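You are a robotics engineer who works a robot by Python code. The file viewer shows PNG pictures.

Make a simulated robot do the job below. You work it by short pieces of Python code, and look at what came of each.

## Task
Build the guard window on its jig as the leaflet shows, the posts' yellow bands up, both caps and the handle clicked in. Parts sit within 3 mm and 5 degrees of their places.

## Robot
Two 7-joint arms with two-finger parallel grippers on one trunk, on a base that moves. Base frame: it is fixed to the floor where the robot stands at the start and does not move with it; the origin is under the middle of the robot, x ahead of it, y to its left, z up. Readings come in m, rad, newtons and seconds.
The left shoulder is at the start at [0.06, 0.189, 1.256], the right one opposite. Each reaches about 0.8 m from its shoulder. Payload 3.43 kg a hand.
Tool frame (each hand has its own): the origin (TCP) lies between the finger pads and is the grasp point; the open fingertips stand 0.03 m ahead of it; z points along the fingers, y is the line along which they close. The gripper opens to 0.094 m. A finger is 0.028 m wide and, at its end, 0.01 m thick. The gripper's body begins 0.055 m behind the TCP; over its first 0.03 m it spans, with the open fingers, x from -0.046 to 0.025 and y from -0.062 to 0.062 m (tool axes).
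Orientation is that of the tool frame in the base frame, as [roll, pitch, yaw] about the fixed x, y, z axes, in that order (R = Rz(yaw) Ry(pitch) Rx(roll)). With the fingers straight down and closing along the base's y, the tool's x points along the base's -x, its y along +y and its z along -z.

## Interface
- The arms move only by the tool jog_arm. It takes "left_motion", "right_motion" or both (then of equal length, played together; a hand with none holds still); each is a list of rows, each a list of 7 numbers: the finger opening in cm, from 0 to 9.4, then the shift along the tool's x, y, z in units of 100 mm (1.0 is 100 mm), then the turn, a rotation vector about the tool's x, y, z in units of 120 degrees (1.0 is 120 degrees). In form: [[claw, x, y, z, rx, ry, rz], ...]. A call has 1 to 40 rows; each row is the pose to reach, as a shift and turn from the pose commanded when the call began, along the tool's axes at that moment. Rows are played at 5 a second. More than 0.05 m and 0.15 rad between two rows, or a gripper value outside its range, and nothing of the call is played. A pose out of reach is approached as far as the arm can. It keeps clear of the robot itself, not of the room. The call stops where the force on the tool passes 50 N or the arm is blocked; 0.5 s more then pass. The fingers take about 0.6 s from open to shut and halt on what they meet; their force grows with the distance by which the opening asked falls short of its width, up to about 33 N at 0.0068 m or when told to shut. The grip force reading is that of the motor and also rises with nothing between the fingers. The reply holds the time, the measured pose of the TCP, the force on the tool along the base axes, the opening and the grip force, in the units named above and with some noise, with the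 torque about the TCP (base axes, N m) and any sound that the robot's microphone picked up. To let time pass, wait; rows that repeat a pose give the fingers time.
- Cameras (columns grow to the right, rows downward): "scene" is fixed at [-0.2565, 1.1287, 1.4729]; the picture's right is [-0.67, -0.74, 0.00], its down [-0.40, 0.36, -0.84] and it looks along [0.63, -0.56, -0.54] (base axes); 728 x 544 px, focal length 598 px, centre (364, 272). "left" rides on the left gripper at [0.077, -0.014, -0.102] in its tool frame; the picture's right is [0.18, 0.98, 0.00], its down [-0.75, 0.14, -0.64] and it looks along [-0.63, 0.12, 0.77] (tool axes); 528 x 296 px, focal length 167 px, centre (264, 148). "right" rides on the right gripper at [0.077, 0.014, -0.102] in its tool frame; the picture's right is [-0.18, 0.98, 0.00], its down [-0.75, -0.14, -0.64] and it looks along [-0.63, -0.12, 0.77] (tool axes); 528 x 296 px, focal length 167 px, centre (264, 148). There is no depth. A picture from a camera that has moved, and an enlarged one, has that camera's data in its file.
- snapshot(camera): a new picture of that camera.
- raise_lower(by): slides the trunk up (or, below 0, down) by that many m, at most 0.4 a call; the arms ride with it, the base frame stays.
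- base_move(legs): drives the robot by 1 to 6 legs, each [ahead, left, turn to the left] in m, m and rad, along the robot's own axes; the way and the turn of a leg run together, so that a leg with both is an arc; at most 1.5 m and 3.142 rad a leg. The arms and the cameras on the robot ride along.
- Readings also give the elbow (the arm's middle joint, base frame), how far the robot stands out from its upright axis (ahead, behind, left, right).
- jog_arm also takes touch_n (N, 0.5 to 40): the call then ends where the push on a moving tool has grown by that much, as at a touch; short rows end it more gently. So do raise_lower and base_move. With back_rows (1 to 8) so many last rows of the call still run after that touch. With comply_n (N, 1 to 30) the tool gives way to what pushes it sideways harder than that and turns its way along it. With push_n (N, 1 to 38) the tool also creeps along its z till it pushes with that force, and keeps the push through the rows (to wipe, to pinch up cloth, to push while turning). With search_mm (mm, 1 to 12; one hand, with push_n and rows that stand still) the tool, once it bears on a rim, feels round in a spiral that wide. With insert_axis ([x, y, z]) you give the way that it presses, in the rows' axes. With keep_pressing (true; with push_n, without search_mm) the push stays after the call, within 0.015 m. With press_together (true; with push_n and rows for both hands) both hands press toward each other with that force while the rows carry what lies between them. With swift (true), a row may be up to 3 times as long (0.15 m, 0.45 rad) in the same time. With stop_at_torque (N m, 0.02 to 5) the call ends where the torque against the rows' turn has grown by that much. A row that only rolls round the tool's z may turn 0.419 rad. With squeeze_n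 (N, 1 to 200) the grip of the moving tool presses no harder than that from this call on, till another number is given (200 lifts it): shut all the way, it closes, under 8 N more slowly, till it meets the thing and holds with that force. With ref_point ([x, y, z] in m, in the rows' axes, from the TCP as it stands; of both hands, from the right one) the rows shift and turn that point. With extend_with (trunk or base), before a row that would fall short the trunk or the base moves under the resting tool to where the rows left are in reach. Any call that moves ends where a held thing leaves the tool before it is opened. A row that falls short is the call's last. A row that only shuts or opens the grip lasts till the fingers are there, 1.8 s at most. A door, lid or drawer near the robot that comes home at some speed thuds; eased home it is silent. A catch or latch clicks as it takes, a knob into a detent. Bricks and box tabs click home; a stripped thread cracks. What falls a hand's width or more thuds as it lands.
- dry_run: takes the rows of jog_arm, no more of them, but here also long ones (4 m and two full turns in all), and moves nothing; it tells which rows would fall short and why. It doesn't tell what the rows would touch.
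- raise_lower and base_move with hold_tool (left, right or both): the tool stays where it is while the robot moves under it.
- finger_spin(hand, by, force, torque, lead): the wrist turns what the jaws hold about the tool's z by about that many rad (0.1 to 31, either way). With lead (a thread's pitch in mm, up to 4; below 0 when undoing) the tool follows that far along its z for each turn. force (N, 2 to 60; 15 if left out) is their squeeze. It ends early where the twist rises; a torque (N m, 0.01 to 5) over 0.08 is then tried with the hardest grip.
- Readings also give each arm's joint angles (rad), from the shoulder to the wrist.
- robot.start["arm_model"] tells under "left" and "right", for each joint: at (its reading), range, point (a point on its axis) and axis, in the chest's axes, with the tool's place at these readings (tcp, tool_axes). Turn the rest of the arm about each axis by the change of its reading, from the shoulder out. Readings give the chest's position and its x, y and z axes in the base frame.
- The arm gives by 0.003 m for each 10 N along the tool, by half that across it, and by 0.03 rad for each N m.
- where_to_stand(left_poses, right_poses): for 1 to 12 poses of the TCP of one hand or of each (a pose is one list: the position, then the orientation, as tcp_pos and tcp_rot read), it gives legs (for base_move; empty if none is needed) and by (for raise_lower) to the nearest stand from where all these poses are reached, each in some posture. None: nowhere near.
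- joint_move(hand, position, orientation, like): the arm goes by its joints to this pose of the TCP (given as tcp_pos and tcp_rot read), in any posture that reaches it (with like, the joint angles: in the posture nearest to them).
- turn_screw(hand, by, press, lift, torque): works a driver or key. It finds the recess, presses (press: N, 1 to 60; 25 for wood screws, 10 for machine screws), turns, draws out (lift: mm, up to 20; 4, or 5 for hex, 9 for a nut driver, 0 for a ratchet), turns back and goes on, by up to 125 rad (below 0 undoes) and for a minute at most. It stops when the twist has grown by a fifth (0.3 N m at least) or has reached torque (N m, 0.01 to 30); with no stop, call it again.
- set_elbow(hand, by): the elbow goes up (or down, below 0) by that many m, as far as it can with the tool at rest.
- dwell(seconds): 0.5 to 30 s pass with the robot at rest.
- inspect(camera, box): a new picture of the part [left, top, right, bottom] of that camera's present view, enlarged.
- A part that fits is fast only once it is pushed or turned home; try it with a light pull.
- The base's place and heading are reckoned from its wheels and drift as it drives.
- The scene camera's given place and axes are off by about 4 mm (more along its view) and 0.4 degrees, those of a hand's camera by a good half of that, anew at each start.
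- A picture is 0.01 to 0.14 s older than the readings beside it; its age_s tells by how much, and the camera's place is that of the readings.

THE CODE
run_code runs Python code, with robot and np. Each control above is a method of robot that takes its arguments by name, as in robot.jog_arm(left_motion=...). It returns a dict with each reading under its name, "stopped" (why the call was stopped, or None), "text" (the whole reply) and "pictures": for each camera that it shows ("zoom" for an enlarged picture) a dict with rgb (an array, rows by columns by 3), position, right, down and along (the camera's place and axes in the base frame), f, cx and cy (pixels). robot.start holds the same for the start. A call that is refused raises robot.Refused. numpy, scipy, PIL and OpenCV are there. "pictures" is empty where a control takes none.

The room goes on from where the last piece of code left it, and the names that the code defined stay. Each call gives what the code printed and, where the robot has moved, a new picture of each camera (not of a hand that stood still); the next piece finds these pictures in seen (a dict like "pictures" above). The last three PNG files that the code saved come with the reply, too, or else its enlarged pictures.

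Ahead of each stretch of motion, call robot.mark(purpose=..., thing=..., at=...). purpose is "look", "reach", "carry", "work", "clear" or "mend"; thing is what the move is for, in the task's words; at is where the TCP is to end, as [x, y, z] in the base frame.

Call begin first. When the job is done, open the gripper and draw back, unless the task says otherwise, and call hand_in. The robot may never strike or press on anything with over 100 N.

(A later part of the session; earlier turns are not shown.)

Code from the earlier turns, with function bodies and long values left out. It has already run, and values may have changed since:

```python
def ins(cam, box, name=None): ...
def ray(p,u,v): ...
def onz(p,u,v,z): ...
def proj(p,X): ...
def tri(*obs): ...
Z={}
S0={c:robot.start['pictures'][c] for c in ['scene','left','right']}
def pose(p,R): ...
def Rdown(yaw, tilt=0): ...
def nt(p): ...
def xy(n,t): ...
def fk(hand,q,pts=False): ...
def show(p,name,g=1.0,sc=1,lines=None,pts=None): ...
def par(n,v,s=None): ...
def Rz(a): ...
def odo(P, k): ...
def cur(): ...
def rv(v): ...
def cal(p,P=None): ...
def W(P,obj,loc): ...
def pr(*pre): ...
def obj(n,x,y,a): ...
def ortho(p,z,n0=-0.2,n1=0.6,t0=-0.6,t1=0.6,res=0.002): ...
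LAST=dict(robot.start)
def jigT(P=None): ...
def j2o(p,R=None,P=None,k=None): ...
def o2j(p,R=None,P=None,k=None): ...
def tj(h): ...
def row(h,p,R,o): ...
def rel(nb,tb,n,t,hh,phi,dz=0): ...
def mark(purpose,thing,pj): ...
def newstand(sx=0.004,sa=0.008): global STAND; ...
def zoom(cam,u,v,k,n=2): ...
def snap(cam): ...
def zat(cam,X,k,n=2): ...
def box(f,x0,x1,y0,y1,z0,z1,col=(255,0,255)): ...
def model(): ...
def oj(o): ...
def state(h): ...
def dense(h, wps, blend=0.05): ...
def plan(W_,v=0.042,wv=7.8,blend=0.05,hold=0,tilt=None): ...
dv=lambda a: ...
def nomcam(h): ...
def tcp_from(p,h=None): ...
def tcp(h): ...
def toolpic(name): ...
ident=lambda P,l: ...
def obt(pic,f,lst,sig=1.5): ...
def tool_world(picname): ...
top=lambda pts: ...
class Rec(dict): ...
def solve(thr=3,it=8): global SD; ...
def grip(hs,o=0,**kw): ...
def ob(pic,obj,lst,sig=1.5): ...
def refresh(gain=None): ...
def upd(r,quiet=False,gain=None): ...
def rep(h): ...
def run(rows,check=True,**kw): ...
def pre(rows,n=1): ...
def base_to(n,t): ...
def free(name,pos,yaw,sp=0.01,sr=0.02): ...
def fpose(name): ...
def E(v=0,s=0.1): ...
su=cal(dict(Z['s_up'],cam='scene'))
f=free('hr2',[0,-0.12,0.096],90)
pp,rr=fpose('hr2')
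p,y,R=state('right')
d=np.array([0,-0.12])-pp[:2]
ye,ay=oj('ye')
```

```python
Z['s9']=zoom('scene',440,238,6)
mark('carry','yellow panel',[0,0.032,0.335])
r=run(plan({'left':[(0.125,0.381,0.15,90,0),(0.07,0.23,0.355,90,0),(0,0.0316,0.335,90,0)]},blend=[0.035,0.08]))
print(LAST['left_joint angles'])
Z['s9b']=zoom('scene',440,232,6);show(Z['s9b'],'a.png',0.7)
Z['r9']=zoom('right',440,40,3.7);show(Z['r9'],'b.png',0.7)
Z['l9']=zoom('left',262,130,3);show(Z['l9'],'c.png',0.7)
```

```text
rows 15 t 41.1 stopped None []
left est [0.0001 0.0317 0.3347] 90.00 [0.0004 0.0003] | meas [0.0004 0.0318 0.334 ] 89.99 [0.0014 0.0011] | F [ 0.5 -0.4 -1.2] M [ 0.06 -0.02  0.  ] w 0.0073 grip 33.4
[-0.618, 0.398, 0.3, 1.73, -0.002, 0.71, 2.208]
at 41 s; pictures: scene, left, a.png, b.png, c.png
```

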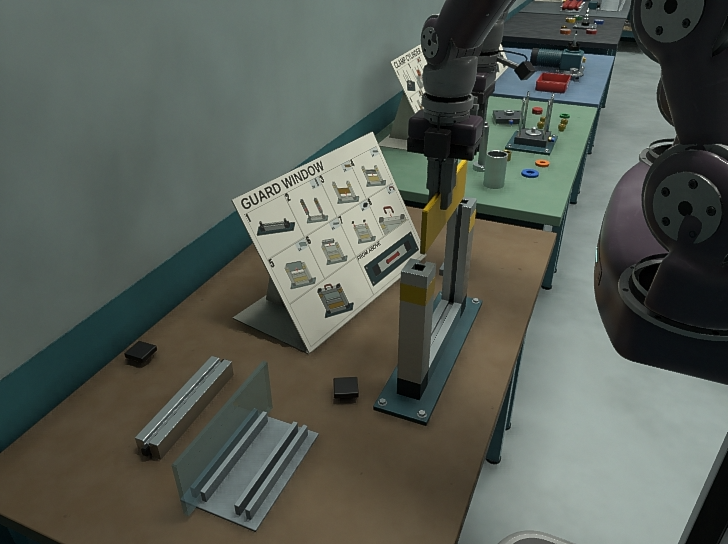

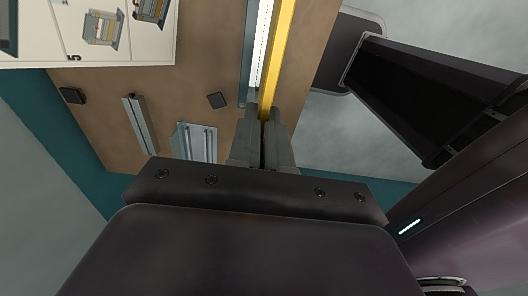

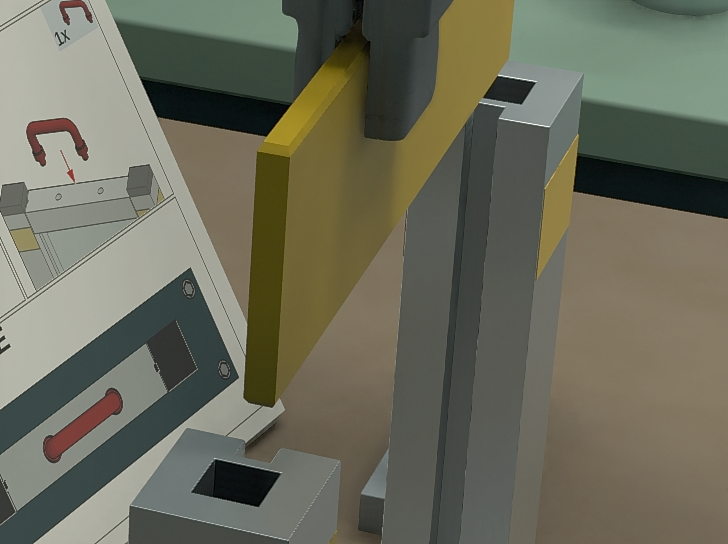

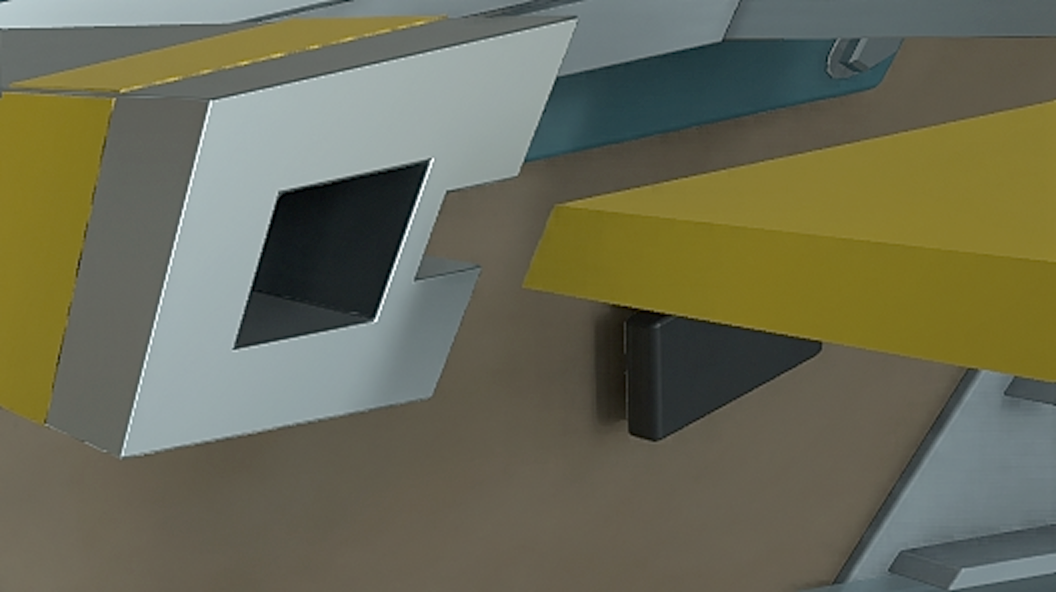

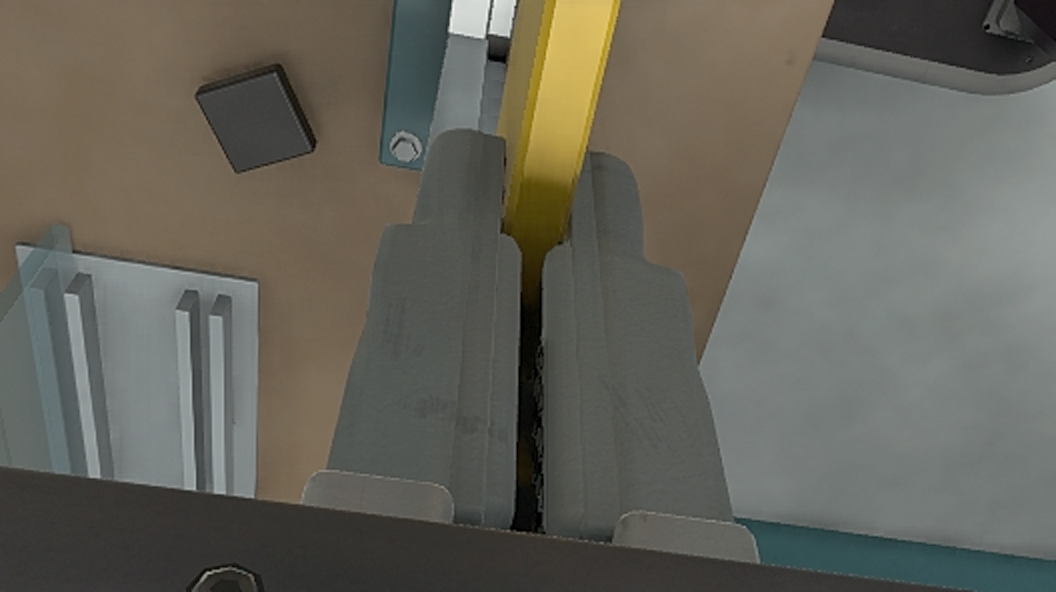

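```python
def posts(tag):
    return free('PL'+tag,[0,0.12,0.0444],-90,sp=[.0004,.0004,.0003],sr=0.015),free('PR'+tag,[0,-0.12,0.0444],90,sp=[.0004,.0004,.0003],sr=0.015)
def inj(f,e):
    P=cur();A,a=jigT(P);return A.T@(f(P,eval(e,{},P))-a)
fL,fR=posts('1')
ob('s9b',fL,[('pw,w,H',186,428),('pw,-w,H',341,461),('-pw,w,H',130,506),('b1,bw,H',215,459),('b1,-bw,H',281,473),('b2,-bw,H',260,508),('b2,bw,H',192,492),('pw,g,H',245,441),('pw,-g,H',281,448)])
ob('s9b',fR,[('pw,w,H',550,127),('-pw,w,H',584,73),('b2,bw,H',537,81),('b1,bw,H',521,104),('pw,g,H',497,118)])
ob('r9',fR,[('-pw,w,H',209,100),('pw,w,H',577,19),('pw,-w,H',432,397),('-pw,-w,H',121,457),('pw,g,H',518,176),('gd,g,H',447,191),('gd,-g,H',415,280),('pw,-g,H',482,266),('b2,bw,H',278,192),('b1,bw,H',432,158),('b1,-bw,H',374,320),('b2,-bw,H',233,350)])
f=free('hy1',[0,0,0.2535],0)
ob('s9b',f,[('yw,yl,yh',257,151),('-yw,yl,yh',290,156),('yw,yl,yb',244,399),('-yw,yl,yb',274,405),('-yw,-yl,yb',510,57)])
ob('r9',f,[('-yw,-yl,yb',556,205),('yw,-yl,yb',524,287),(f'-yw,-yl,{E(.03)}',1056,262),(f'-yw,{E(-.07)},yb',1056,101)],2)
solve();fpose('hy1');fpose('PL1');fpose('PR1');pr('g','yw','yl','yb','yh','H','pw','w')
print('grooves',inj(fL,'gd,0,H'),inj(fR,'gd,0,H'));print('panel',inj(f,'0,yl,yb'),inj(f,'0,-yl,yb'));rep('left')
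```

```text
rms 0.5356471212168048 step 3.209752197045685e-06
hy1 pos [-0.0006 -0.0007  0.2532] sd [0.0003 0.0006 0.0005] rot deg [-0.19 -0.22  0.05] sd [0.14 0.18 0.09]
PL1 pos [0.     0.12   0.0444] sd [0.0004 0.0004 0.0003] rot deg [ 0.09 -0.09 -0.05] sd [0.22 0.14 0.42]
PR1 pos [ 0.0001 -0.1199  0.0447] sd [0.0004 0.0004 0.0002] rot deg [ 0.05 -0.02  0.13] sd [0.17 0.13 0.18]
w=0.0197±0.0000; H=0.1992±0.0002; pw=0.0197±0.0001; g=0.0047±0.0000; gd=0.0119±0.0001; yw=0.0039±0.0001; yl=0.1071±0.0001; yh=0.0725±0.0004; yb=0.0063±0.0004
grooves [-0.0003  0.1078  0.2436] [ 0.     -0.1082  0.2439]
panel [-0.0007  0.1064  0.2592] [-0.0005 -0.1078  0.2599]
left est [0.0001 0.0315 0.3346] 90.00 [0.0004 0.0003] | meas [0.0005 0.0317 0.3338] 89.99 [0.0014 0.0011] | F [ 0.5 -0.4 -1.2] M [ 0.06 -0.02  0.  ] w 0.0073 grip 33.4
at 41 s; pictures: none, as the robot has not moved
```

```python
mark('carry','yellow panel',[0,0.032,0.1135])
r=run(plan({'left':[(0.0005,0.032,0.326,90,0),(0.0005,0.0321,0.111,90,0)]},v=0.008,blend=0.003),touch_n=8)
print(LAST['left_joint angles'])
show(zoom('scene',440,320,5),'a.png',0.7)
```

```text
rows 31 t 51.1 stopped stopped in row 31 (left hand): the force on the tool changed by as much as was asked; the commanded pose now lies on the row's line, as far along as the tool got ["stopped in row 31 (left hand): the force on the tool changed by as much as was asked; the commanded pose now lies on the row's line, as far along as the tool got"]
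left est [-0.0009  0.0324  0.1142] 90.01 [0.0035 0.0008] | meas [-0.0009  0.0324  0.1142] 90.01 [0.0035 0.0008] | F [ 0.1 -0.8  0.9] M [ 0.16  0.05 -0.04] w 0.0073 grip 33.2
[-0.618, 0.897, 0.487, 1.484, -0.005, 0.269, 2.211]
at 51 s; pictures: scene, left, a.png
```

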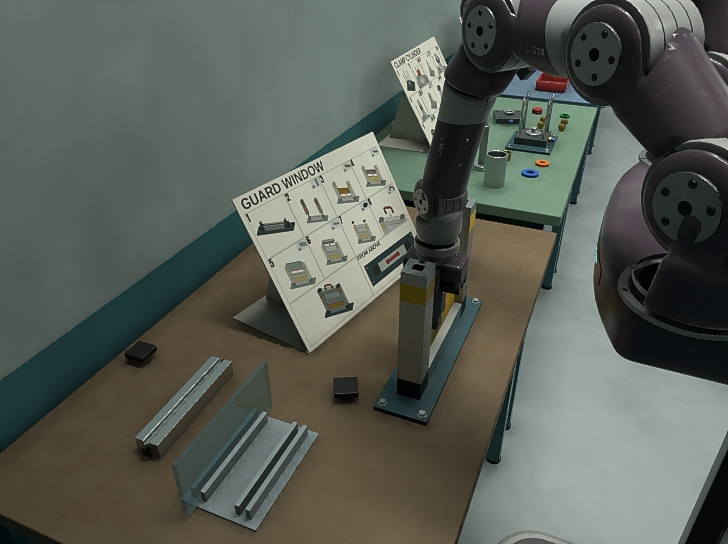

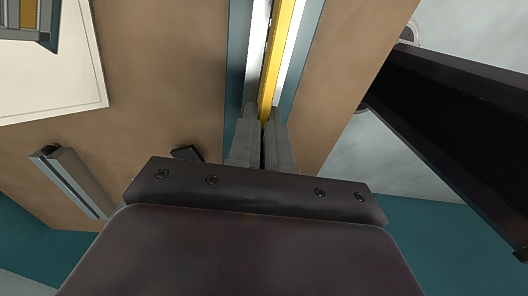

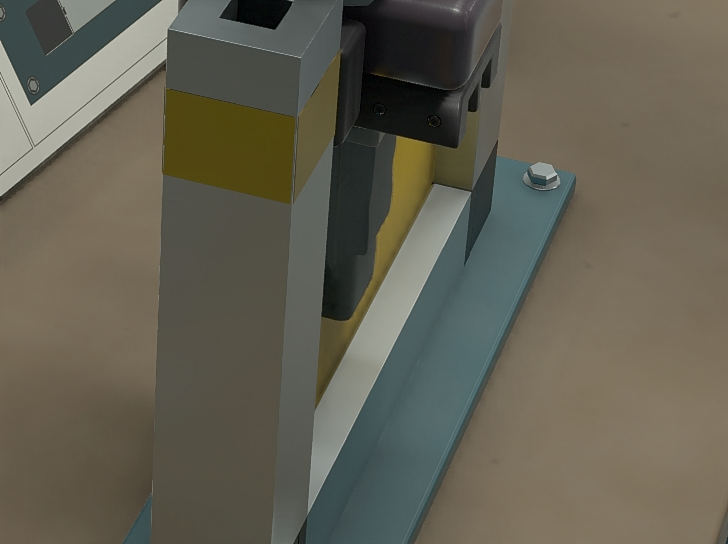

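```python
mark('clear','yellow panel',[0.08,0.04,0.235])
r=grip(['left'],3)
mr,am=oj('mr');gm=mr[:2]+0.032*dv(90+am)
mark('reach','middle rail',[*gm,0.037])
r=run(plan({'left':[(0,0.032,0.17,90,3),(0.085,0.04,0.235,90,3.5),(gm[0]-0.125,gm[1],0.155,90+am,6.5)]},blend=[0.02,0.04]))
if not r['stopped']:
    Z['s10']=zoom('scene',450,285,6);show(Z['s10'],'a.png',0.7)
    r=base_to(-0.382+0.125,0.077)
    Z['l10']=zoom('left',262,85,2);show(cal(Z['l10']),'b.png',0.7,lines=model());show(Z['l10'],'c.png',0.7)
```

```text
rows 1 t 51.6 stopped None ['left_mean force: [0.15, 0.44, -0.24]', 'right_mean force: [-0.06, 0.12, 0.04]']
left est [-0.0011  0.0322  0.114 ] 89.98 [0.0032 0.0008] | meas [-0.0014  0.0316  0.1134] 89.92 [0.0025 0.0007] | F [-0.6 -0.1  0. ] M [-0.    0.01  0.02] w 0.0303 grip 0.1
rows 14 t 55.4 stopped None []
left est [0.1873 0.3261 0.155 ] 91.68 [-0.0005  0.0009] | meas [0.1878 0.3253 0.1551] 91.57 [-0.0017  0.0031] | F [ 0.  -0.4 -0.3] M [-0.03 -0.01  0.  ] w 0.0656 grip 0.0
base None [-0.2603  0.078 ] [0.0134, 0.4297, 0.411] [0.0149, 0.4309, 1.2557]
left est [0.3084 0.3256 0.1542] 91.71 [-0.001   0.0032] | meas [0.3084 0.3256 0.1542] 91.71 [-0.001   0.0032] | F [-0.2  0.5  0.1] M [ 0.01 -0.03 -0.01] w 0.0656 grip 0.0
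right est [ 0.1505 -0.2699  0.3308] -0.04 [0.0057 0.002 ] | meas [ 0.1505 -0.2699  0.3308] -0.04 [0.0057 0.002 ] | F [-0.6  0.5 -0.8] M [0. 0. 0.] w 0.065 grip 0.0
at 57 s; pictures: scene, right, left, a.png, b.png, c.png
```

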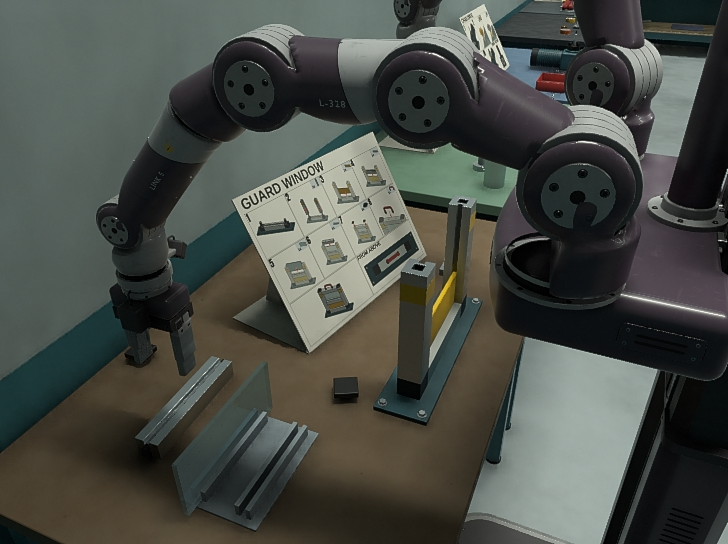

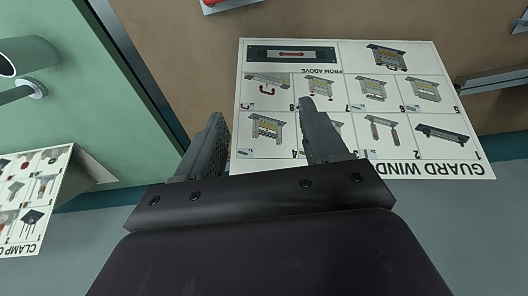

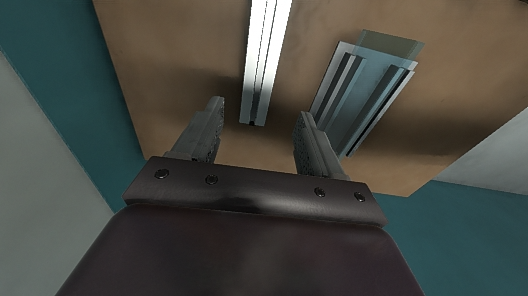

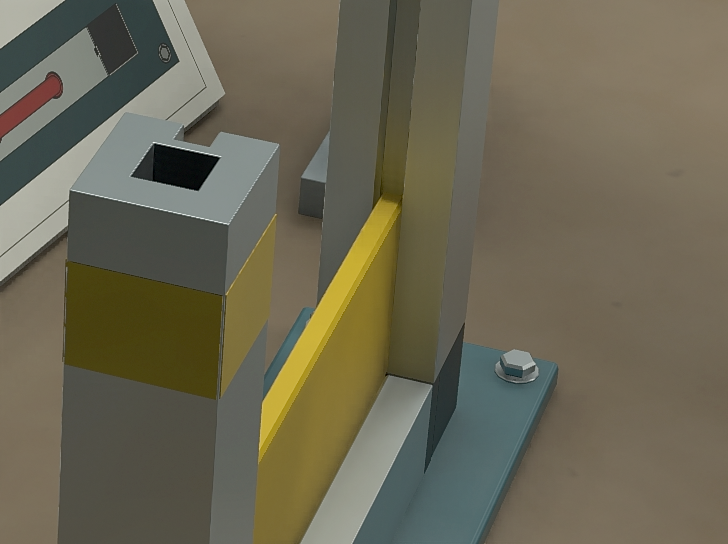

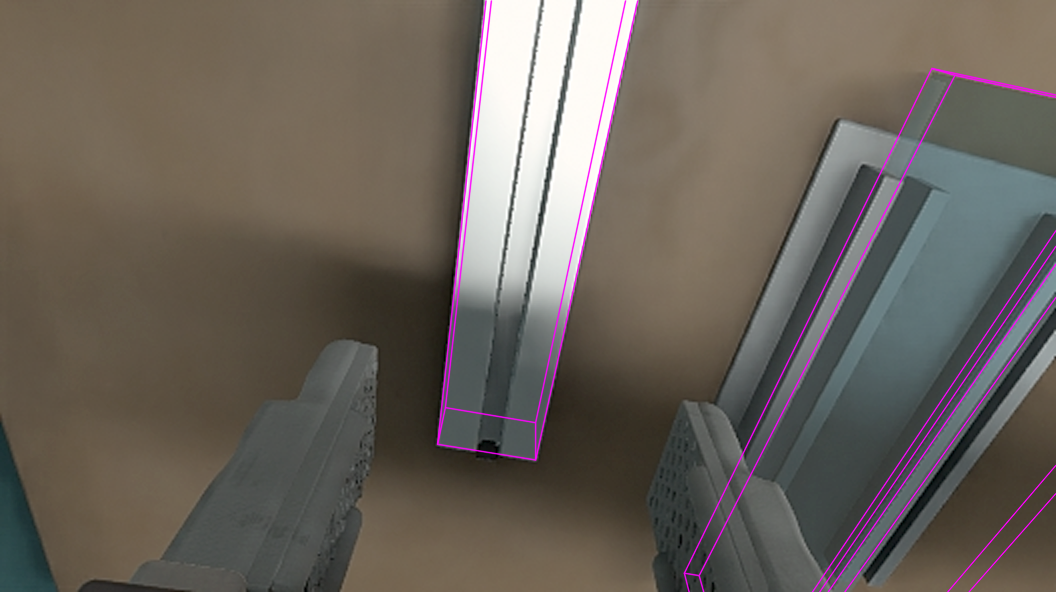

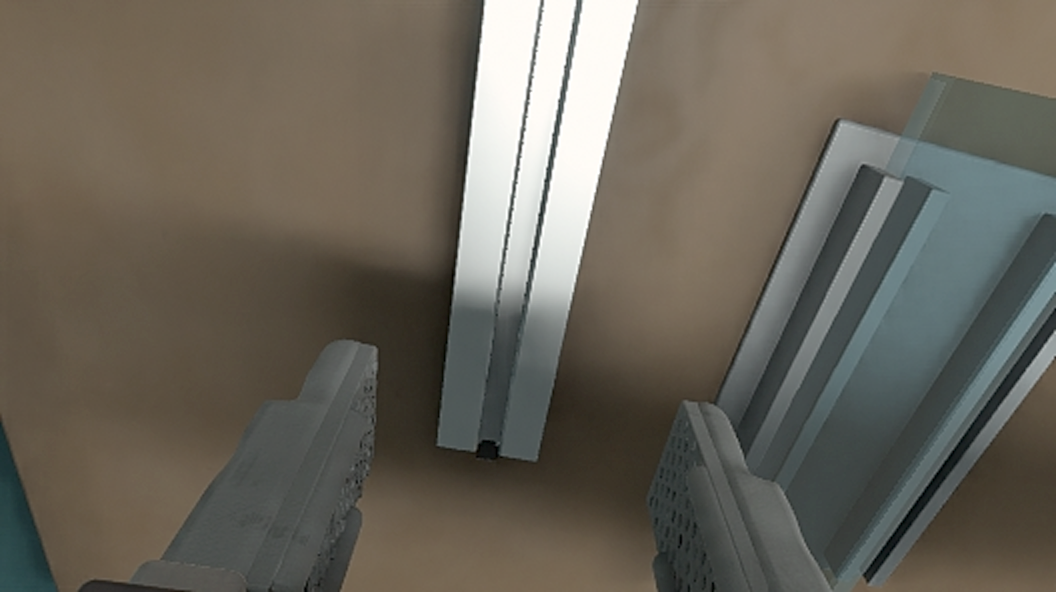

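```python
ob('l10','mr',[('w,rl,rh',436,446),('-w,rl,rh',537,461),(f'w,{E(-.04)},rh',484,0),(f'-w,{E(-.04)},rh',638,0)]);ob('l10','pa',[('yw,-yl,yb',932,73)],2.5)
solve();pr('st3')
mr,am=oj('mr');gm=mr[:2]+0.032*dv(90+am)
r=run(plan({'left':[(*gm,0.09,90+am,6.5),(*gm,0.0375,90+am,5.8)]},v=0.03))
assert not r['stopped']
r=grip(['left'])
assert 0.035<LAST['left_width']<0.046
mark('carry','middle rail',[0,0.032,0.291])
r=run(plan({'left':[(*gm,0.08,90+am,0),(gm[0]-0.03,gm[1]-0.01,0.18,90.5,0)]},blend=0.03))
r=base_to(-0.382,0.077)
r=run(plan({'left':[(0.07,0.21,0.31,90,0),(0.0003,0.032,0.291,90,0)]},blend=0.06))
Z['s11']=zoom('scene',440,228,6);show(Z['s11'],'a.png',0.7)
Z['r11']=zoom('right',450,42,3.5);show(Z['r11'],'b.png',0.7)
Z['l11']=zoom('left',262,95,2);show(Z['l11'],'c.png',0.7)
```

```text
rms 0.5370573606924429 step 1.3500957370270845e-05
st3_x=0.0011±0.0015; st3_y=0.0010±0.0015; st3_a=-0.0008±0.0029
rows 7 t 59.1 stopped None []
left est [0.3123 0.3264 0.0376] 91.75 [-0.0005 -0.0014] | meas [0.3127 0.3266 0.0377] 91.76 [-0.0016 -0.0046] | F [ 1.1  0.6 -0.6] M [ 0.04 -0.01 -0.01] w 0.0596 grip 0.2
rows 1 t 60.0 stopped None ['left_mean force: [0.24, 0.03, 0.3]', 'right_mean force: [0.12, 0.19, 0.11]']
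left est [0.3123 0.3267 0.0377] 91.75 [-0.0005 -0.002 ] | meas [0.3121 0.3274 0.038 ] 91.76 [-0.0007 -0.0036] | F [-0.1  0.  -0.7] M [0.2  0.05 0.  ] w 0.0396 grip 33.6
rows 6 t 61.7 stopped None []
left est [0.2816 0.3163 0.1795] 90.60 [-0.0001 -0.0004] | meas [0.2801 0.3163 0.1783] 90.83 [-0.0002 -0.0013] | F [ 0.8 -0.5 -2.2] M [0.07 0.   0.01] w 0.0396 grip 33.3
base None [-0.3826  0.0788] [-0.0983, 0.3804, 0.407] [-0.094, 0.3793, 1.2559]
left est [0.1614 0.3147 0.1788] 90.72 [-0.0017 -0.0017] | meas [0.1614 0.3147 0.1788] 90.72 [-0.0017 -0.0017] | F [ 0.2  0.7 -3.9] M [0.06 0.01 0.02] w 0.0396 grip 33.5
right est [ 0.0308 -0.2716  0.3309] -0.11 [0.0063 0.002 ] | meas [ 0.0308 -0.2716  0.3309] -0.11 [0.0063 0.002 ] | F [-0.2  0.8  0.2] M [0.   0.   0.01] w 0.065 grip 0.0
rows 12 t 66.9 stopped None []
left est [-0.0002  0.0322  0.2915] 90.04 [-0.0008  0.0002] | meas [-0.0013  0.0326  0.2928] 90.15 [-0.0026  0.0006] | F [-0.  -0.3 -2.5] M [ 0.05 -0.02  0.01] w 0.0396 grip 33.2
at 67 s; pictures: scene, right, left, a.png, b.png, c.png
```

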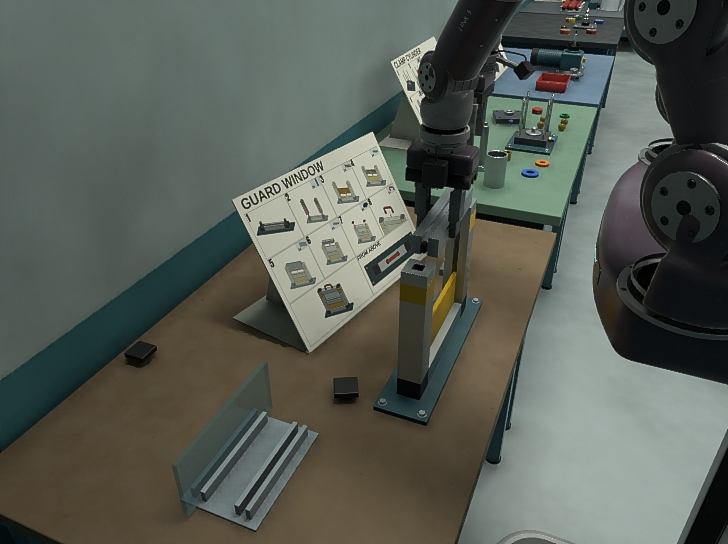

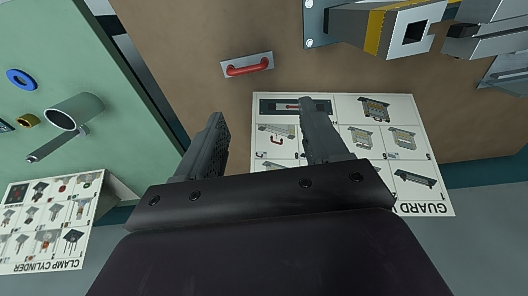

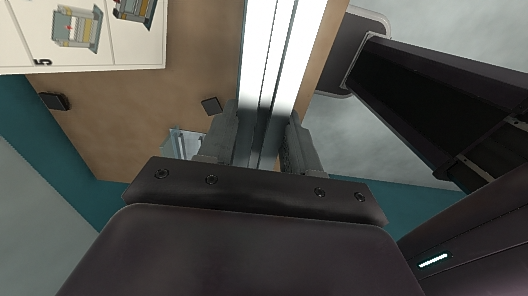

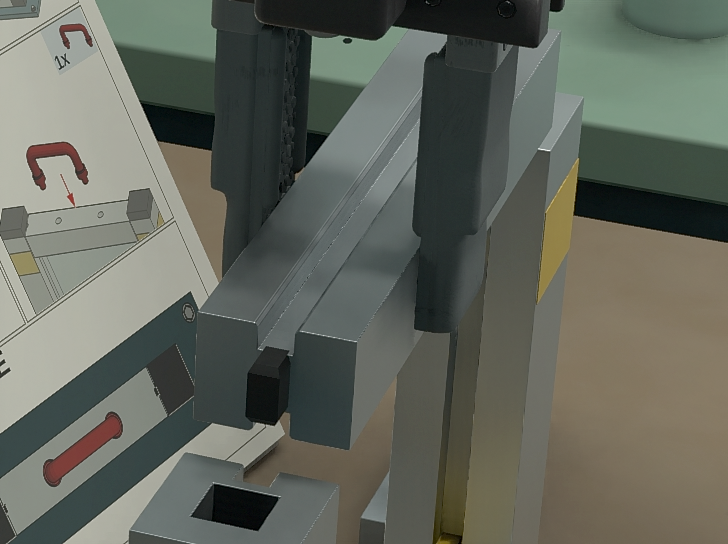

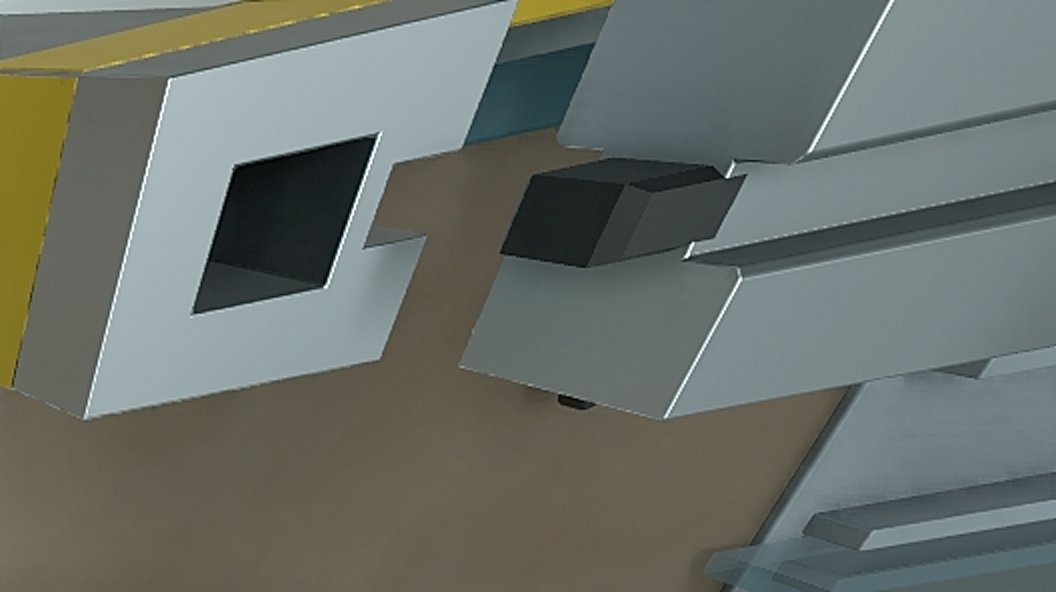

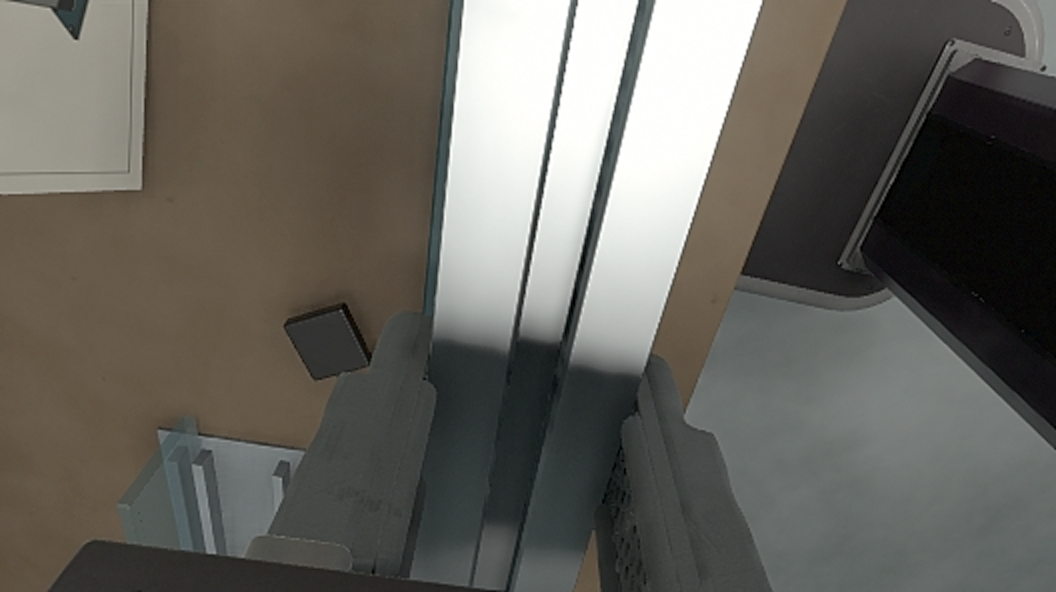

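```python
fL,fR=posts('2')
ob('s11',fL,[('pw,w,H',185,452),('pw,-w,H',339,485),('-pw,w,H',129,530),('b1,bw,H',214,483),('b1,-bw,H',280,497),('b2,-bw,H',259,531),('b2,bw,H',191,516)])
ob('s11',fR,[('pw,w,H',550,151),('-pw,w,H',584,97)])
ob('r11',fR,[('-pw,w,H',167,78),('pw,-w,H',380,358),('-pw,-w,H',84,419),('pw,g,H',462,149),('gd,g,H',394,164),('gd,-g,H',363,248),('pw,-g,H',427,235),('b2,bw,H',233,165),('b1,bw,H',380,132),('b1,-bw,H',325,287),('b2,-bw,H',191,315)])
f=free('hm1',[0,0,0.254],0)
ob('s11',f,[('w,rl,rh',198,312),('-w,rl,rh',358,341),('-w,rl,0',350,450),('w,rl,0',193,418),('-w,-rl,rh',560,33),('tw,tl,tz',248,371),('-tw,tl,tz',280,377),('-tw,tl,rh-tz',277,422)])
ob('r11',f,[('w,-rl,0',459,366),('w,-rl,rh',665,418),('-tw,-tl,rh-tz',534,175),('tw,-tl,rh-tz',500,253),('-tw,-tl,tz',626,184),('tw,-tl,tz',586,267),(f'w,{E(-.08)},rh',1056,345)])
ob('l11','c2',[('cw,cw,ch',284,325),('-cw,cw,ch',314,381),('cw,-cw,ch',340,307)]);ob('l11','pa',[('yw,-yl,ph',117,503)])
ob('l11',f,[(f'w,{E(-.05)},rh',463,0),(f'-w,{E(-.05)},rh',764,0),(f'w,{E(.02)},rh',434,310),(f'-w,{E(.02)},rh',651,353)],2)
solve();pp,rr=fpose('hm1');pr('st4')
def corr(f,e1,e2,h,show_=True):
    a,b=inj(fL,'gd,0,H'),inj(fR,'gd,0,H');c,d=inj(f,e1),inj(f,e2)
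    print('grooves',a,b);print('part',c,d);dd=((a+b)-(c+d))[:2]/2
    dy=np.degrees(np.arctan2(*(a-b)[1::-1])-np.arctan2(*(c-d)[1::-1]));print('shift',dd,'yaw',dy);rep(h);return dd,dy
dd,dy=corr(f,'0,tl,0.007','0,-tl,0.007','left')
```

```text
rms 0.5332013775258823 step 6.836237410391443e-06
hm1 pos [-0.0013  0.0023  0.2532] sd [0.0003 0.0007 0.0004] rot deg [ 0.4  -0.27  0.43] sd [0.14 0.25 0.09]
st4_x=0.0011±0.0009; st4_y=0.0019±0.0014; st4_a=0.0005±0.0024
grooves [-0.0001  0.1078  0.2436] [-0.0003 -0.1076  0.2438]
part [-0.0021  0.1091  0.261 ] [-0.0005 -0.1046  0.2595]
shift [ 0.0011 -0.0021] yaw -0.4890240908500034
left est [0.0003 0.0335 0.2914] 90.13 [-0.0008  0.0002] | meas [-0.0009  0.0339  0.2927] 90.23 [-0.0026  0.0006] | F [-0.  -0.3 -2.5] M [ 0.05 -0.02  0.01] w 0.0396 grip 33.2
at 67 s; pictures: none, as the robot has not moved
```

```python
p,y,R=state('left');q=p[:2]+[0.0012,-0.0020]
mark('carry','middle rail',[*q,0.138])
r=run(plan({'left':[(*q,p[2]-0.004,y-0.42,0),(*q,0.134,y-0.42,0)]},v=0.008,blend=0.002),touch_n=8)
show(zoom('scene',445,280,6),'a.png',0.7)
```

```text
rows 23 t 74.0 stopped stopped in row 23 (left hand): the force on the tool changed by as much as was asked; the commanded pose now lies on the row's line, as far along as the tool got ["stopped in row 23 (left hand): the force on the tool changed by as much as was asked; the commanded pose now lies on the row's line, as far along as the tool got"]
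left est [0.0003 0.0322 0.1386] 89.92 [-0.0008 -0.0025] | meas [0.0003 0.0322 0.1386] 89.92 [-0.0008 -0.0025] | F [-1.8 -1.  -1.7] M [ 0.09  0.09 -0.03] w 0.0396 grip 32.7
at 74 s; pictures: scene, left, a.png
```

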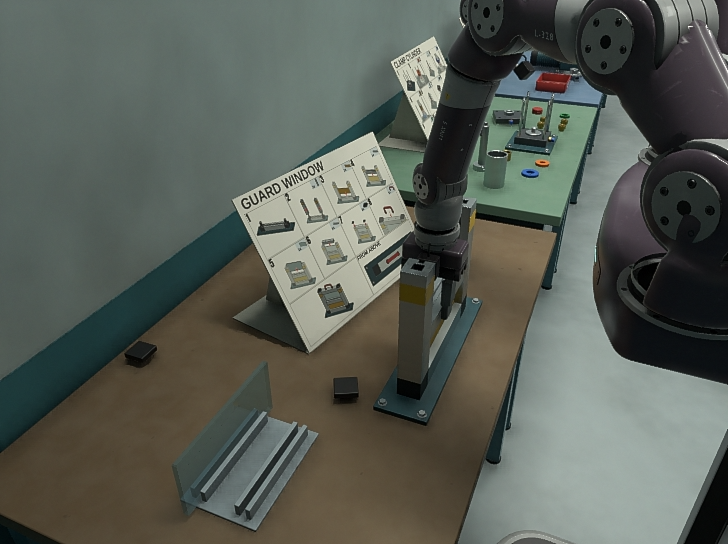

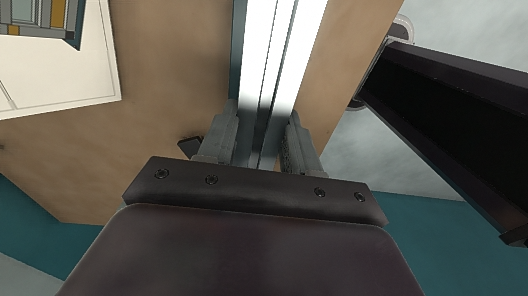

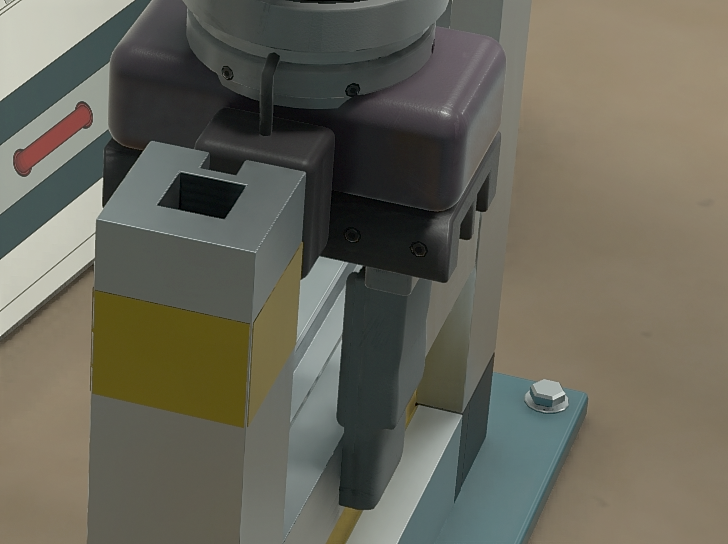

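```python
mark('clear','middle rail',[0.09,0.04,0.24])
r=grip(['left'],5.8)
pa,ap=oj('pa')
mark('reach','clear pane',[*pa[:2],0.1095])
r=run(plan({'left':[(0,0.032,0.20,90,5.8),(0.10,0.04,0.24,90,5),(pa[0],pa[1],0.19,90+ap,4),(pa[0],pa[1],0.1095,90+ap,3.2)]},blend=[0.02,0.04,0.04]))
assert not r['stopped']
r=grip(['left'])
assert 0.005<LAST['left_width']<0.01
Z['s12a']=zoom('scene',445,280,6)
mark('carry','clear pane',[0,0,0.361])
r=run(plan({'left':[(pa[0],pa[1],0.18,90,0),(0.08,0.19,0.375,90,0),(0.0003,0,0.361,90,0)]},blend=[0.035,0.08]))
print(LAST['left_joint angles'])
show(Z['s12a'],'c.png',0.7)
Z['s12']=zoom('scene',440,232,6);show(Z['s12'],'a.png',0.7)
Z['r12']=zoom('right',450,42,3.5);show(Z['r12'],'b.png',0.7)
```

```text
rows 1 t 74.7 stopped None ['left_mean force: [-0.27, 0.11, 0.16]', 'right_mean force: [-0.16, -0.1, -0.1]']
left est [0.0008 0.0319 0.1388] 89.92 [ 0.0006 -0.0014] | meas [0.002  0.0311 0.1391] 89.91 [0.0039 0.0013] | F [-0.9  0.1 -0.1] M [-0.03 -0.01 -0.02] w 0.0574 grip 0.0
rows 16 t 78.9 stopped None []
left est [0.1952 0.3495 0.1093] 89.93 [0.0006 0.0022] | meas [0.1963 0.3492 0.1089] 89.71 [0.0021 0.0073] | F [ 0.7  0.1 -1. ] M [-0.01  0.03  0.04] w 0.0335 grip 0.0
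rows 1 t 79.5 stopped None ['left_mean force: [-0.41, -0.97, 0.3]', 'right_mean force: [0.0, -0.32, 0.02]']
left est [0.1954 0.3494 0.1091] 89.92 [-0.0002  0.0012] | meas [0.196  0.3491 0.1087] 89.90 [-0.0021 -0.0012] | F [-1.9  0.7  0.1] M [0.02 0.09 0.1 ] w 0.0075 grip 33.2
rows 16 t 83.6 stopped None []
left est [0.0002 0.0002 0.3612] 89.95 [0.0008 0.0002] | meas [-0.0002  0.0007  0.3618] 89.83 [0.0026 0.0008] | F [ 0.3 -0.3 -1.7] M [-0.03  0.   -0.01] w 0.0075 grip 33.0
[-0.679, 0.358, 0.356, 1.585, -0.002, 0.84, 2.262]
at 84 s; pictures: scene, left, c.png, a.png, b.png
```

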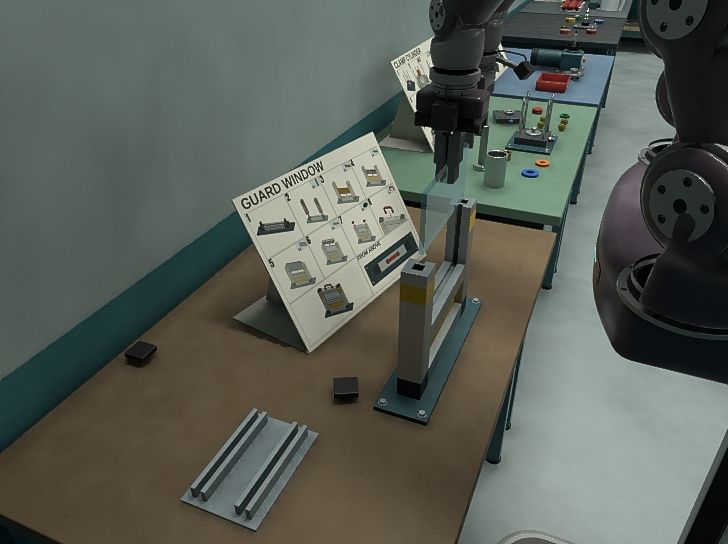

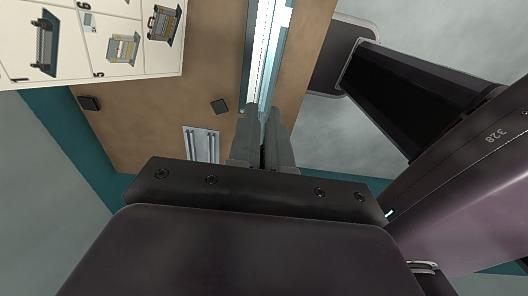

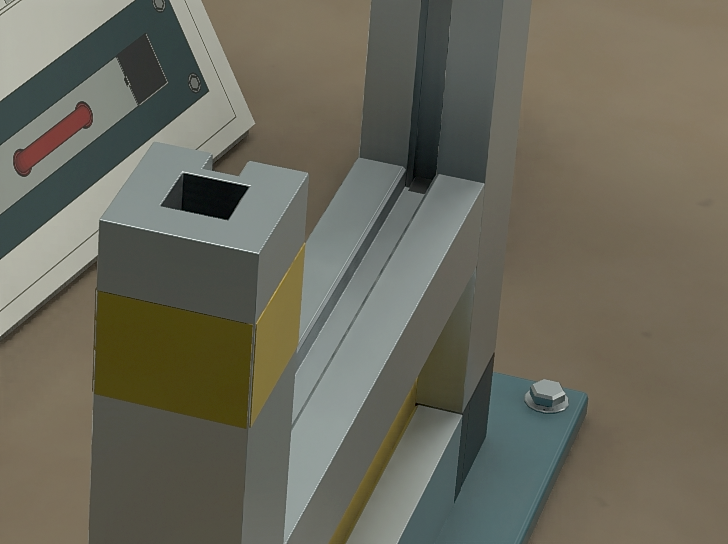

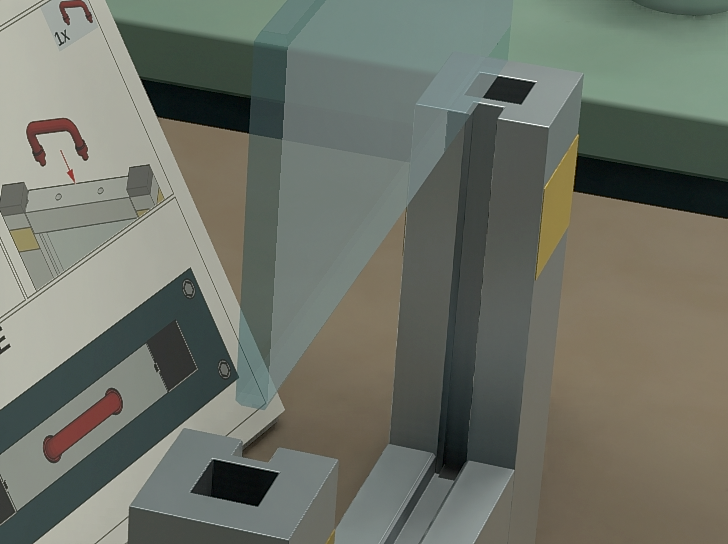

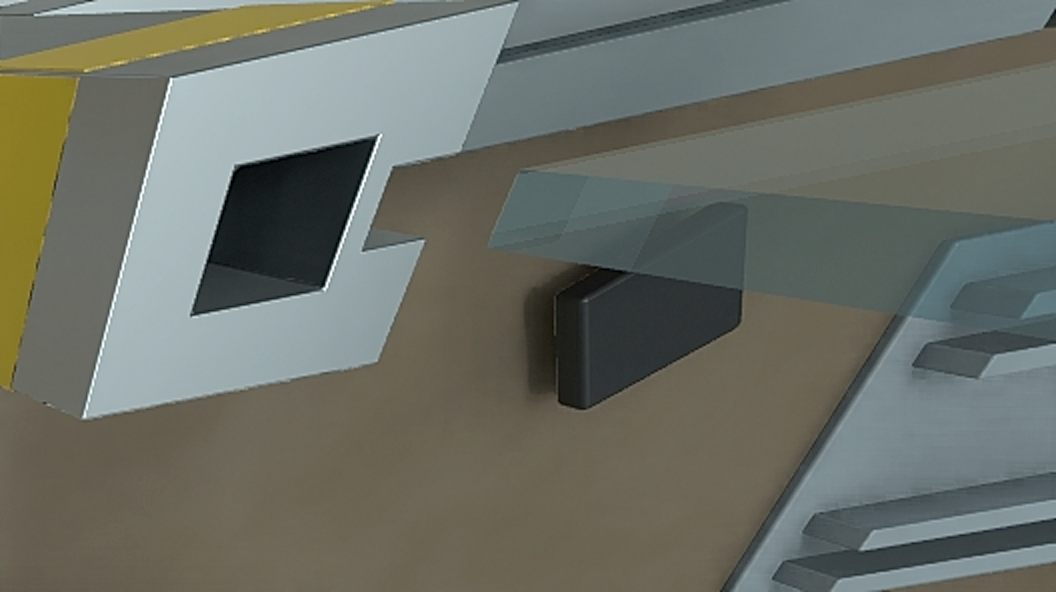

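```python
fL,fR=posts('3')
ob('s12',fL,[('pw,w,H',183,428),('pw,-w,H',338,460),('-pw,w,H',130,507),('b1,bw,H',212,459),('b1,-bw,H',279,473),('b2,-bw,H',258,508),('b2,bw,H',190,492)])
ob('s12',fR,[('pw,w,H',550,127),('-pw,w,H',584,73),('b2,bw,H',537,81),('b1,bw,H',521,104),('pw,-w,H',415,103)])
ob('r12',fR,[('-pw,w,H',169,77),('pw,-w,H',377,361),('-pw,-w,H',82,419),('pw,g,H',461,151),('gd,g,H',392,166),('gd,-g,H',361,251),('pw,-g,H',425,239),('b2,bw,H',234,166),('b1,bw,H',380,134),('b1,-bw,H',324,289),('b2,-bw,H',190,316)])
f=free('hp1',[0,0,0.252],0)
ob('s12',f,[('yw,yl,ph',255,42),('-yw,yl,ph',288,48),('yw,yl,yb',236,401),('-yw,yl,yb',267,407),('-yw,-yl,yb',508,61)])
ob('r12',f,[('-yw,-yl,yb',520,171),('yw,-yl,yb',487,247),(f'-yw,-yl,{E(.03)}',1040,221),(f'-yw,{E(-.07)},yb',1056,66)],2)
par('mz',0.13);ob('s12',"jig",[('w,-rl,mz',389,445),('-w,-rl,mz',515,470)],3)
solve();pp,rr=fpose('hp1');pr('mz')
dd,dy=corr(f,'0,yl,yb','0,-yl,yb','left')
p,y,R=state('left');q=p[:2]+dd;zs=p[2]-(pp[2]+0.0043-0.1225);print(zs)
if np.abs(dd).max()<0.003 and abs(dy)<0.7:
    mark('carry','clear pane',[*q,zs])
    # the pane's upper edge ends in the posts' plane too
    q2=p[:2]-inj(f,'0,0,ph')[:2]
    r=run(plan({'left':[(*q,p[2]-0.007,y+dy,0),(*q,p[2]-0.025,y+dy,0),(*(q+q2)/2,zs-0.004,y+dy,0)]},v=0.008,blend=0.003),touch_n=8)
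    show(zoom('scene',445,250,6),'a.png',0.7)
```

```text
rms 0.526740795195442 step 1.5500026161482483e-05
hp1 pos [-0.0001  0.0014  0.253 ] sd [0.0003 0.0006 0.0005] rot deg [-0.09 -0.14 -0.3 ] sd [0.13 0.15 0.09]
mz=0.1301±0.0008
grooves [0.0002 0.1081 0.2436] [ 0.0001 -0.1086  0.2438]
part [0.0005 0.1085 0.2592] [-0.0006 -0.1057  0.2596]
shift [ 0.0002 -0.0016] yaw 0.28444574405881096
left est [-0.0003  0.      0.3612] 89.99 [0.0008 0.0002] | meas [-0.0006  0.0005  0.3617] 89.87 [0.0026 0.0008] | F [ 0.3 -0.3 -1.7] M [-0.03  0.   -0.01] w 0.0075 grip 33.0
0.22635903231635496
rows 20 t 90.0 stopped stopped in row 20 (left hand): the force on the tool changed by as much as was asked; the commanded pose now lies on the row's line, as far along as the tool got ["stopped in row 20 (left hand): the force on the tool changed by as much as was asked; the commanded pose now lies on the row's line, as far along as the tool got"]
left est [-0.0005 -0.0021  0.2269] 90.22 [0.001  0.0001] | meas [-0.0005 -0.0021  0.2269] 90.22 [0.001  0.0001] | F [-1.  -0.2  0. ] M [ 0.09 -0.01 -0.01] w 0.0075 grip 33.1
at 90 s; pictures: scene, left, a.png
```

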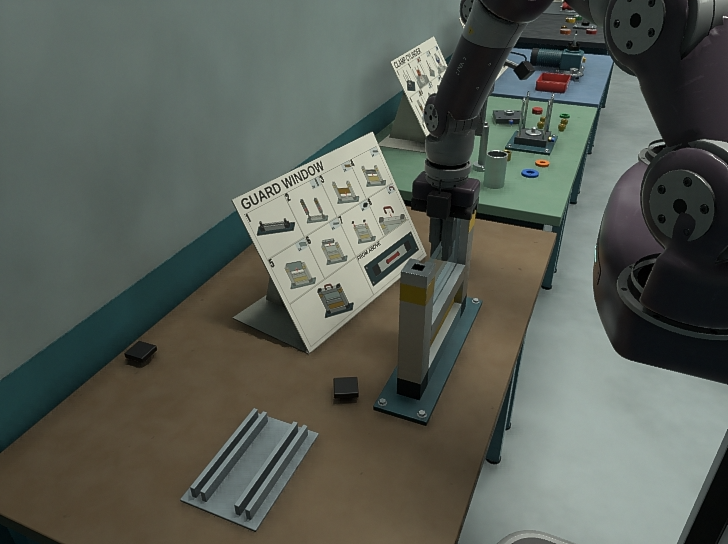

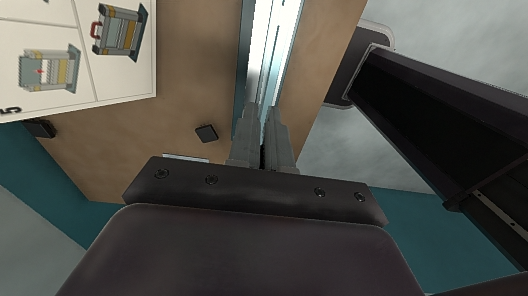

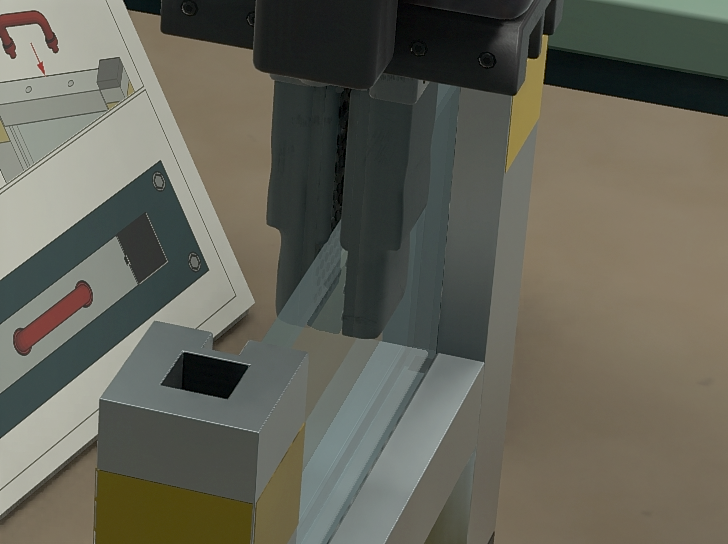

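```python
sc_=cal(dict(S0['scene'],cam='scene'))
def chestray(p,uv,cp,hd,ys):
    o,d=ray(p,*uv);R=Rz(hd);o=R.T@(o-[cp[0],cp[1],0]);d=R.T@d
    return [(o+d*(y-o[1])/d[1]) for y in ys]
for p,uv,cp,hd in [(su,(600,392),(0,0.0015),0),(su,(720,425),(0,0.0015),0),(sc_,(460,283),(0.1422,0.4027),0.408),(sc_,(600,312),(0.1422,0.4027),0.408),(sc_,(530,343),(0.016,0.432),0.405),(sc_,(710,379),(0.016,0.432),0.405)]:
    print(chestray(p,uv,cp,hd,(0.23,0.25,0.27)))
print('column')
for uv in [(584,380),(597,316),(545,520),(650,170)]: print(chestray(sc_,uv,(0.1422,0.4027),0.408,(0.05,0.08,-0.08)))
print('front')
for uv in [(594,262),(600,315)]: print(chestray(sc_,uv,(-0.093,0.381),0.405,(0.0,0.1,0.2)))
show(zoom('scene',650,270,2.5),'a.png',0.5)
print(LAST['chest position'],LAST['trunk travel left (down, up)'])
tr,at=oj('tr');c1,ac=oj('c1');print(tr,at,c1,ac)
```

```text
[array([0.0538, 0.23  , 1.0781]), array([0.0469, 0.25  , 1.0869]), array([0.0401, 0.27  , 1.0957])]
[array([-0.0345,  0.23  ,  1.0819]), array([-0.0394,  0.25  ,  1.0906]), array([-0.0443,  0.27  ,  1.0993])]
[array([0.0655, 0.23  , 1.0828]), array([0.0607, 0.25  , 1.0959]), array([0.0559, 0.27  , 1.109 ])]
[array([-0.0924,  0.23  ,  1.0863]), array([-0.0919,  0.25  ,  1.0993]), array([-0.0913,  0.27  ,  1.1123])]
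[array([0.0713, 0.23  , 1.0798]), array([0.0695, 0.25  , 1.0949]), array([0.0677, 0.27  , 1.1101])]
[array([-0.093 ,  0.23  ,  1.0908]), array([-0.0884,  0.25  ,  1.1055]), array([-0.0839,  0.27  ,  1.1202])]
column
[array([-0.0985,  0.05  ,  0.8415]), array([-0.0976,  0.08  ,  0.8659]), array([-0.1021, -0.08  ,  0.7356])]
[array([-0.0945,  0.05  ,  0.9618]), array([-0.0938,  0.08  ,  0.9815]), array([-0.0974, -0.08  ,  0.8762])]
[array([-0.0922,  0.05  ,  0.4964]), array([-0.0916,  0.08  ,  0.5343]), array([-0.0947, -0.08  ,  0.3324])]
[array([-0.113 ,  0.05  ,  1.1879]), array([-0.1116,  0.08  ,  1.1989]), array([-0.1191, -0.08  ,  1.1404])]
front
[array([0.1503, 0.    , 1.0598]), array([0.1496, 0.1   , 1.1146]), array([0.1489, 0.2   , 1.1693])]
[array([0.1271, 0.    , 0.9797]), array([0.1295, 0.1   , 1.0452]), array([0.132 , 0.2   , 1.1107])]
[-0.0933, 0.3776, 1.2567] [-0.828, 0.162]
[ 0.4657 -0.3961  0.    ] 5.3456351047503405 [0.4694 0.2224 0.    ] 1.2147203724431985
at 90 s; pictures: a.png
```

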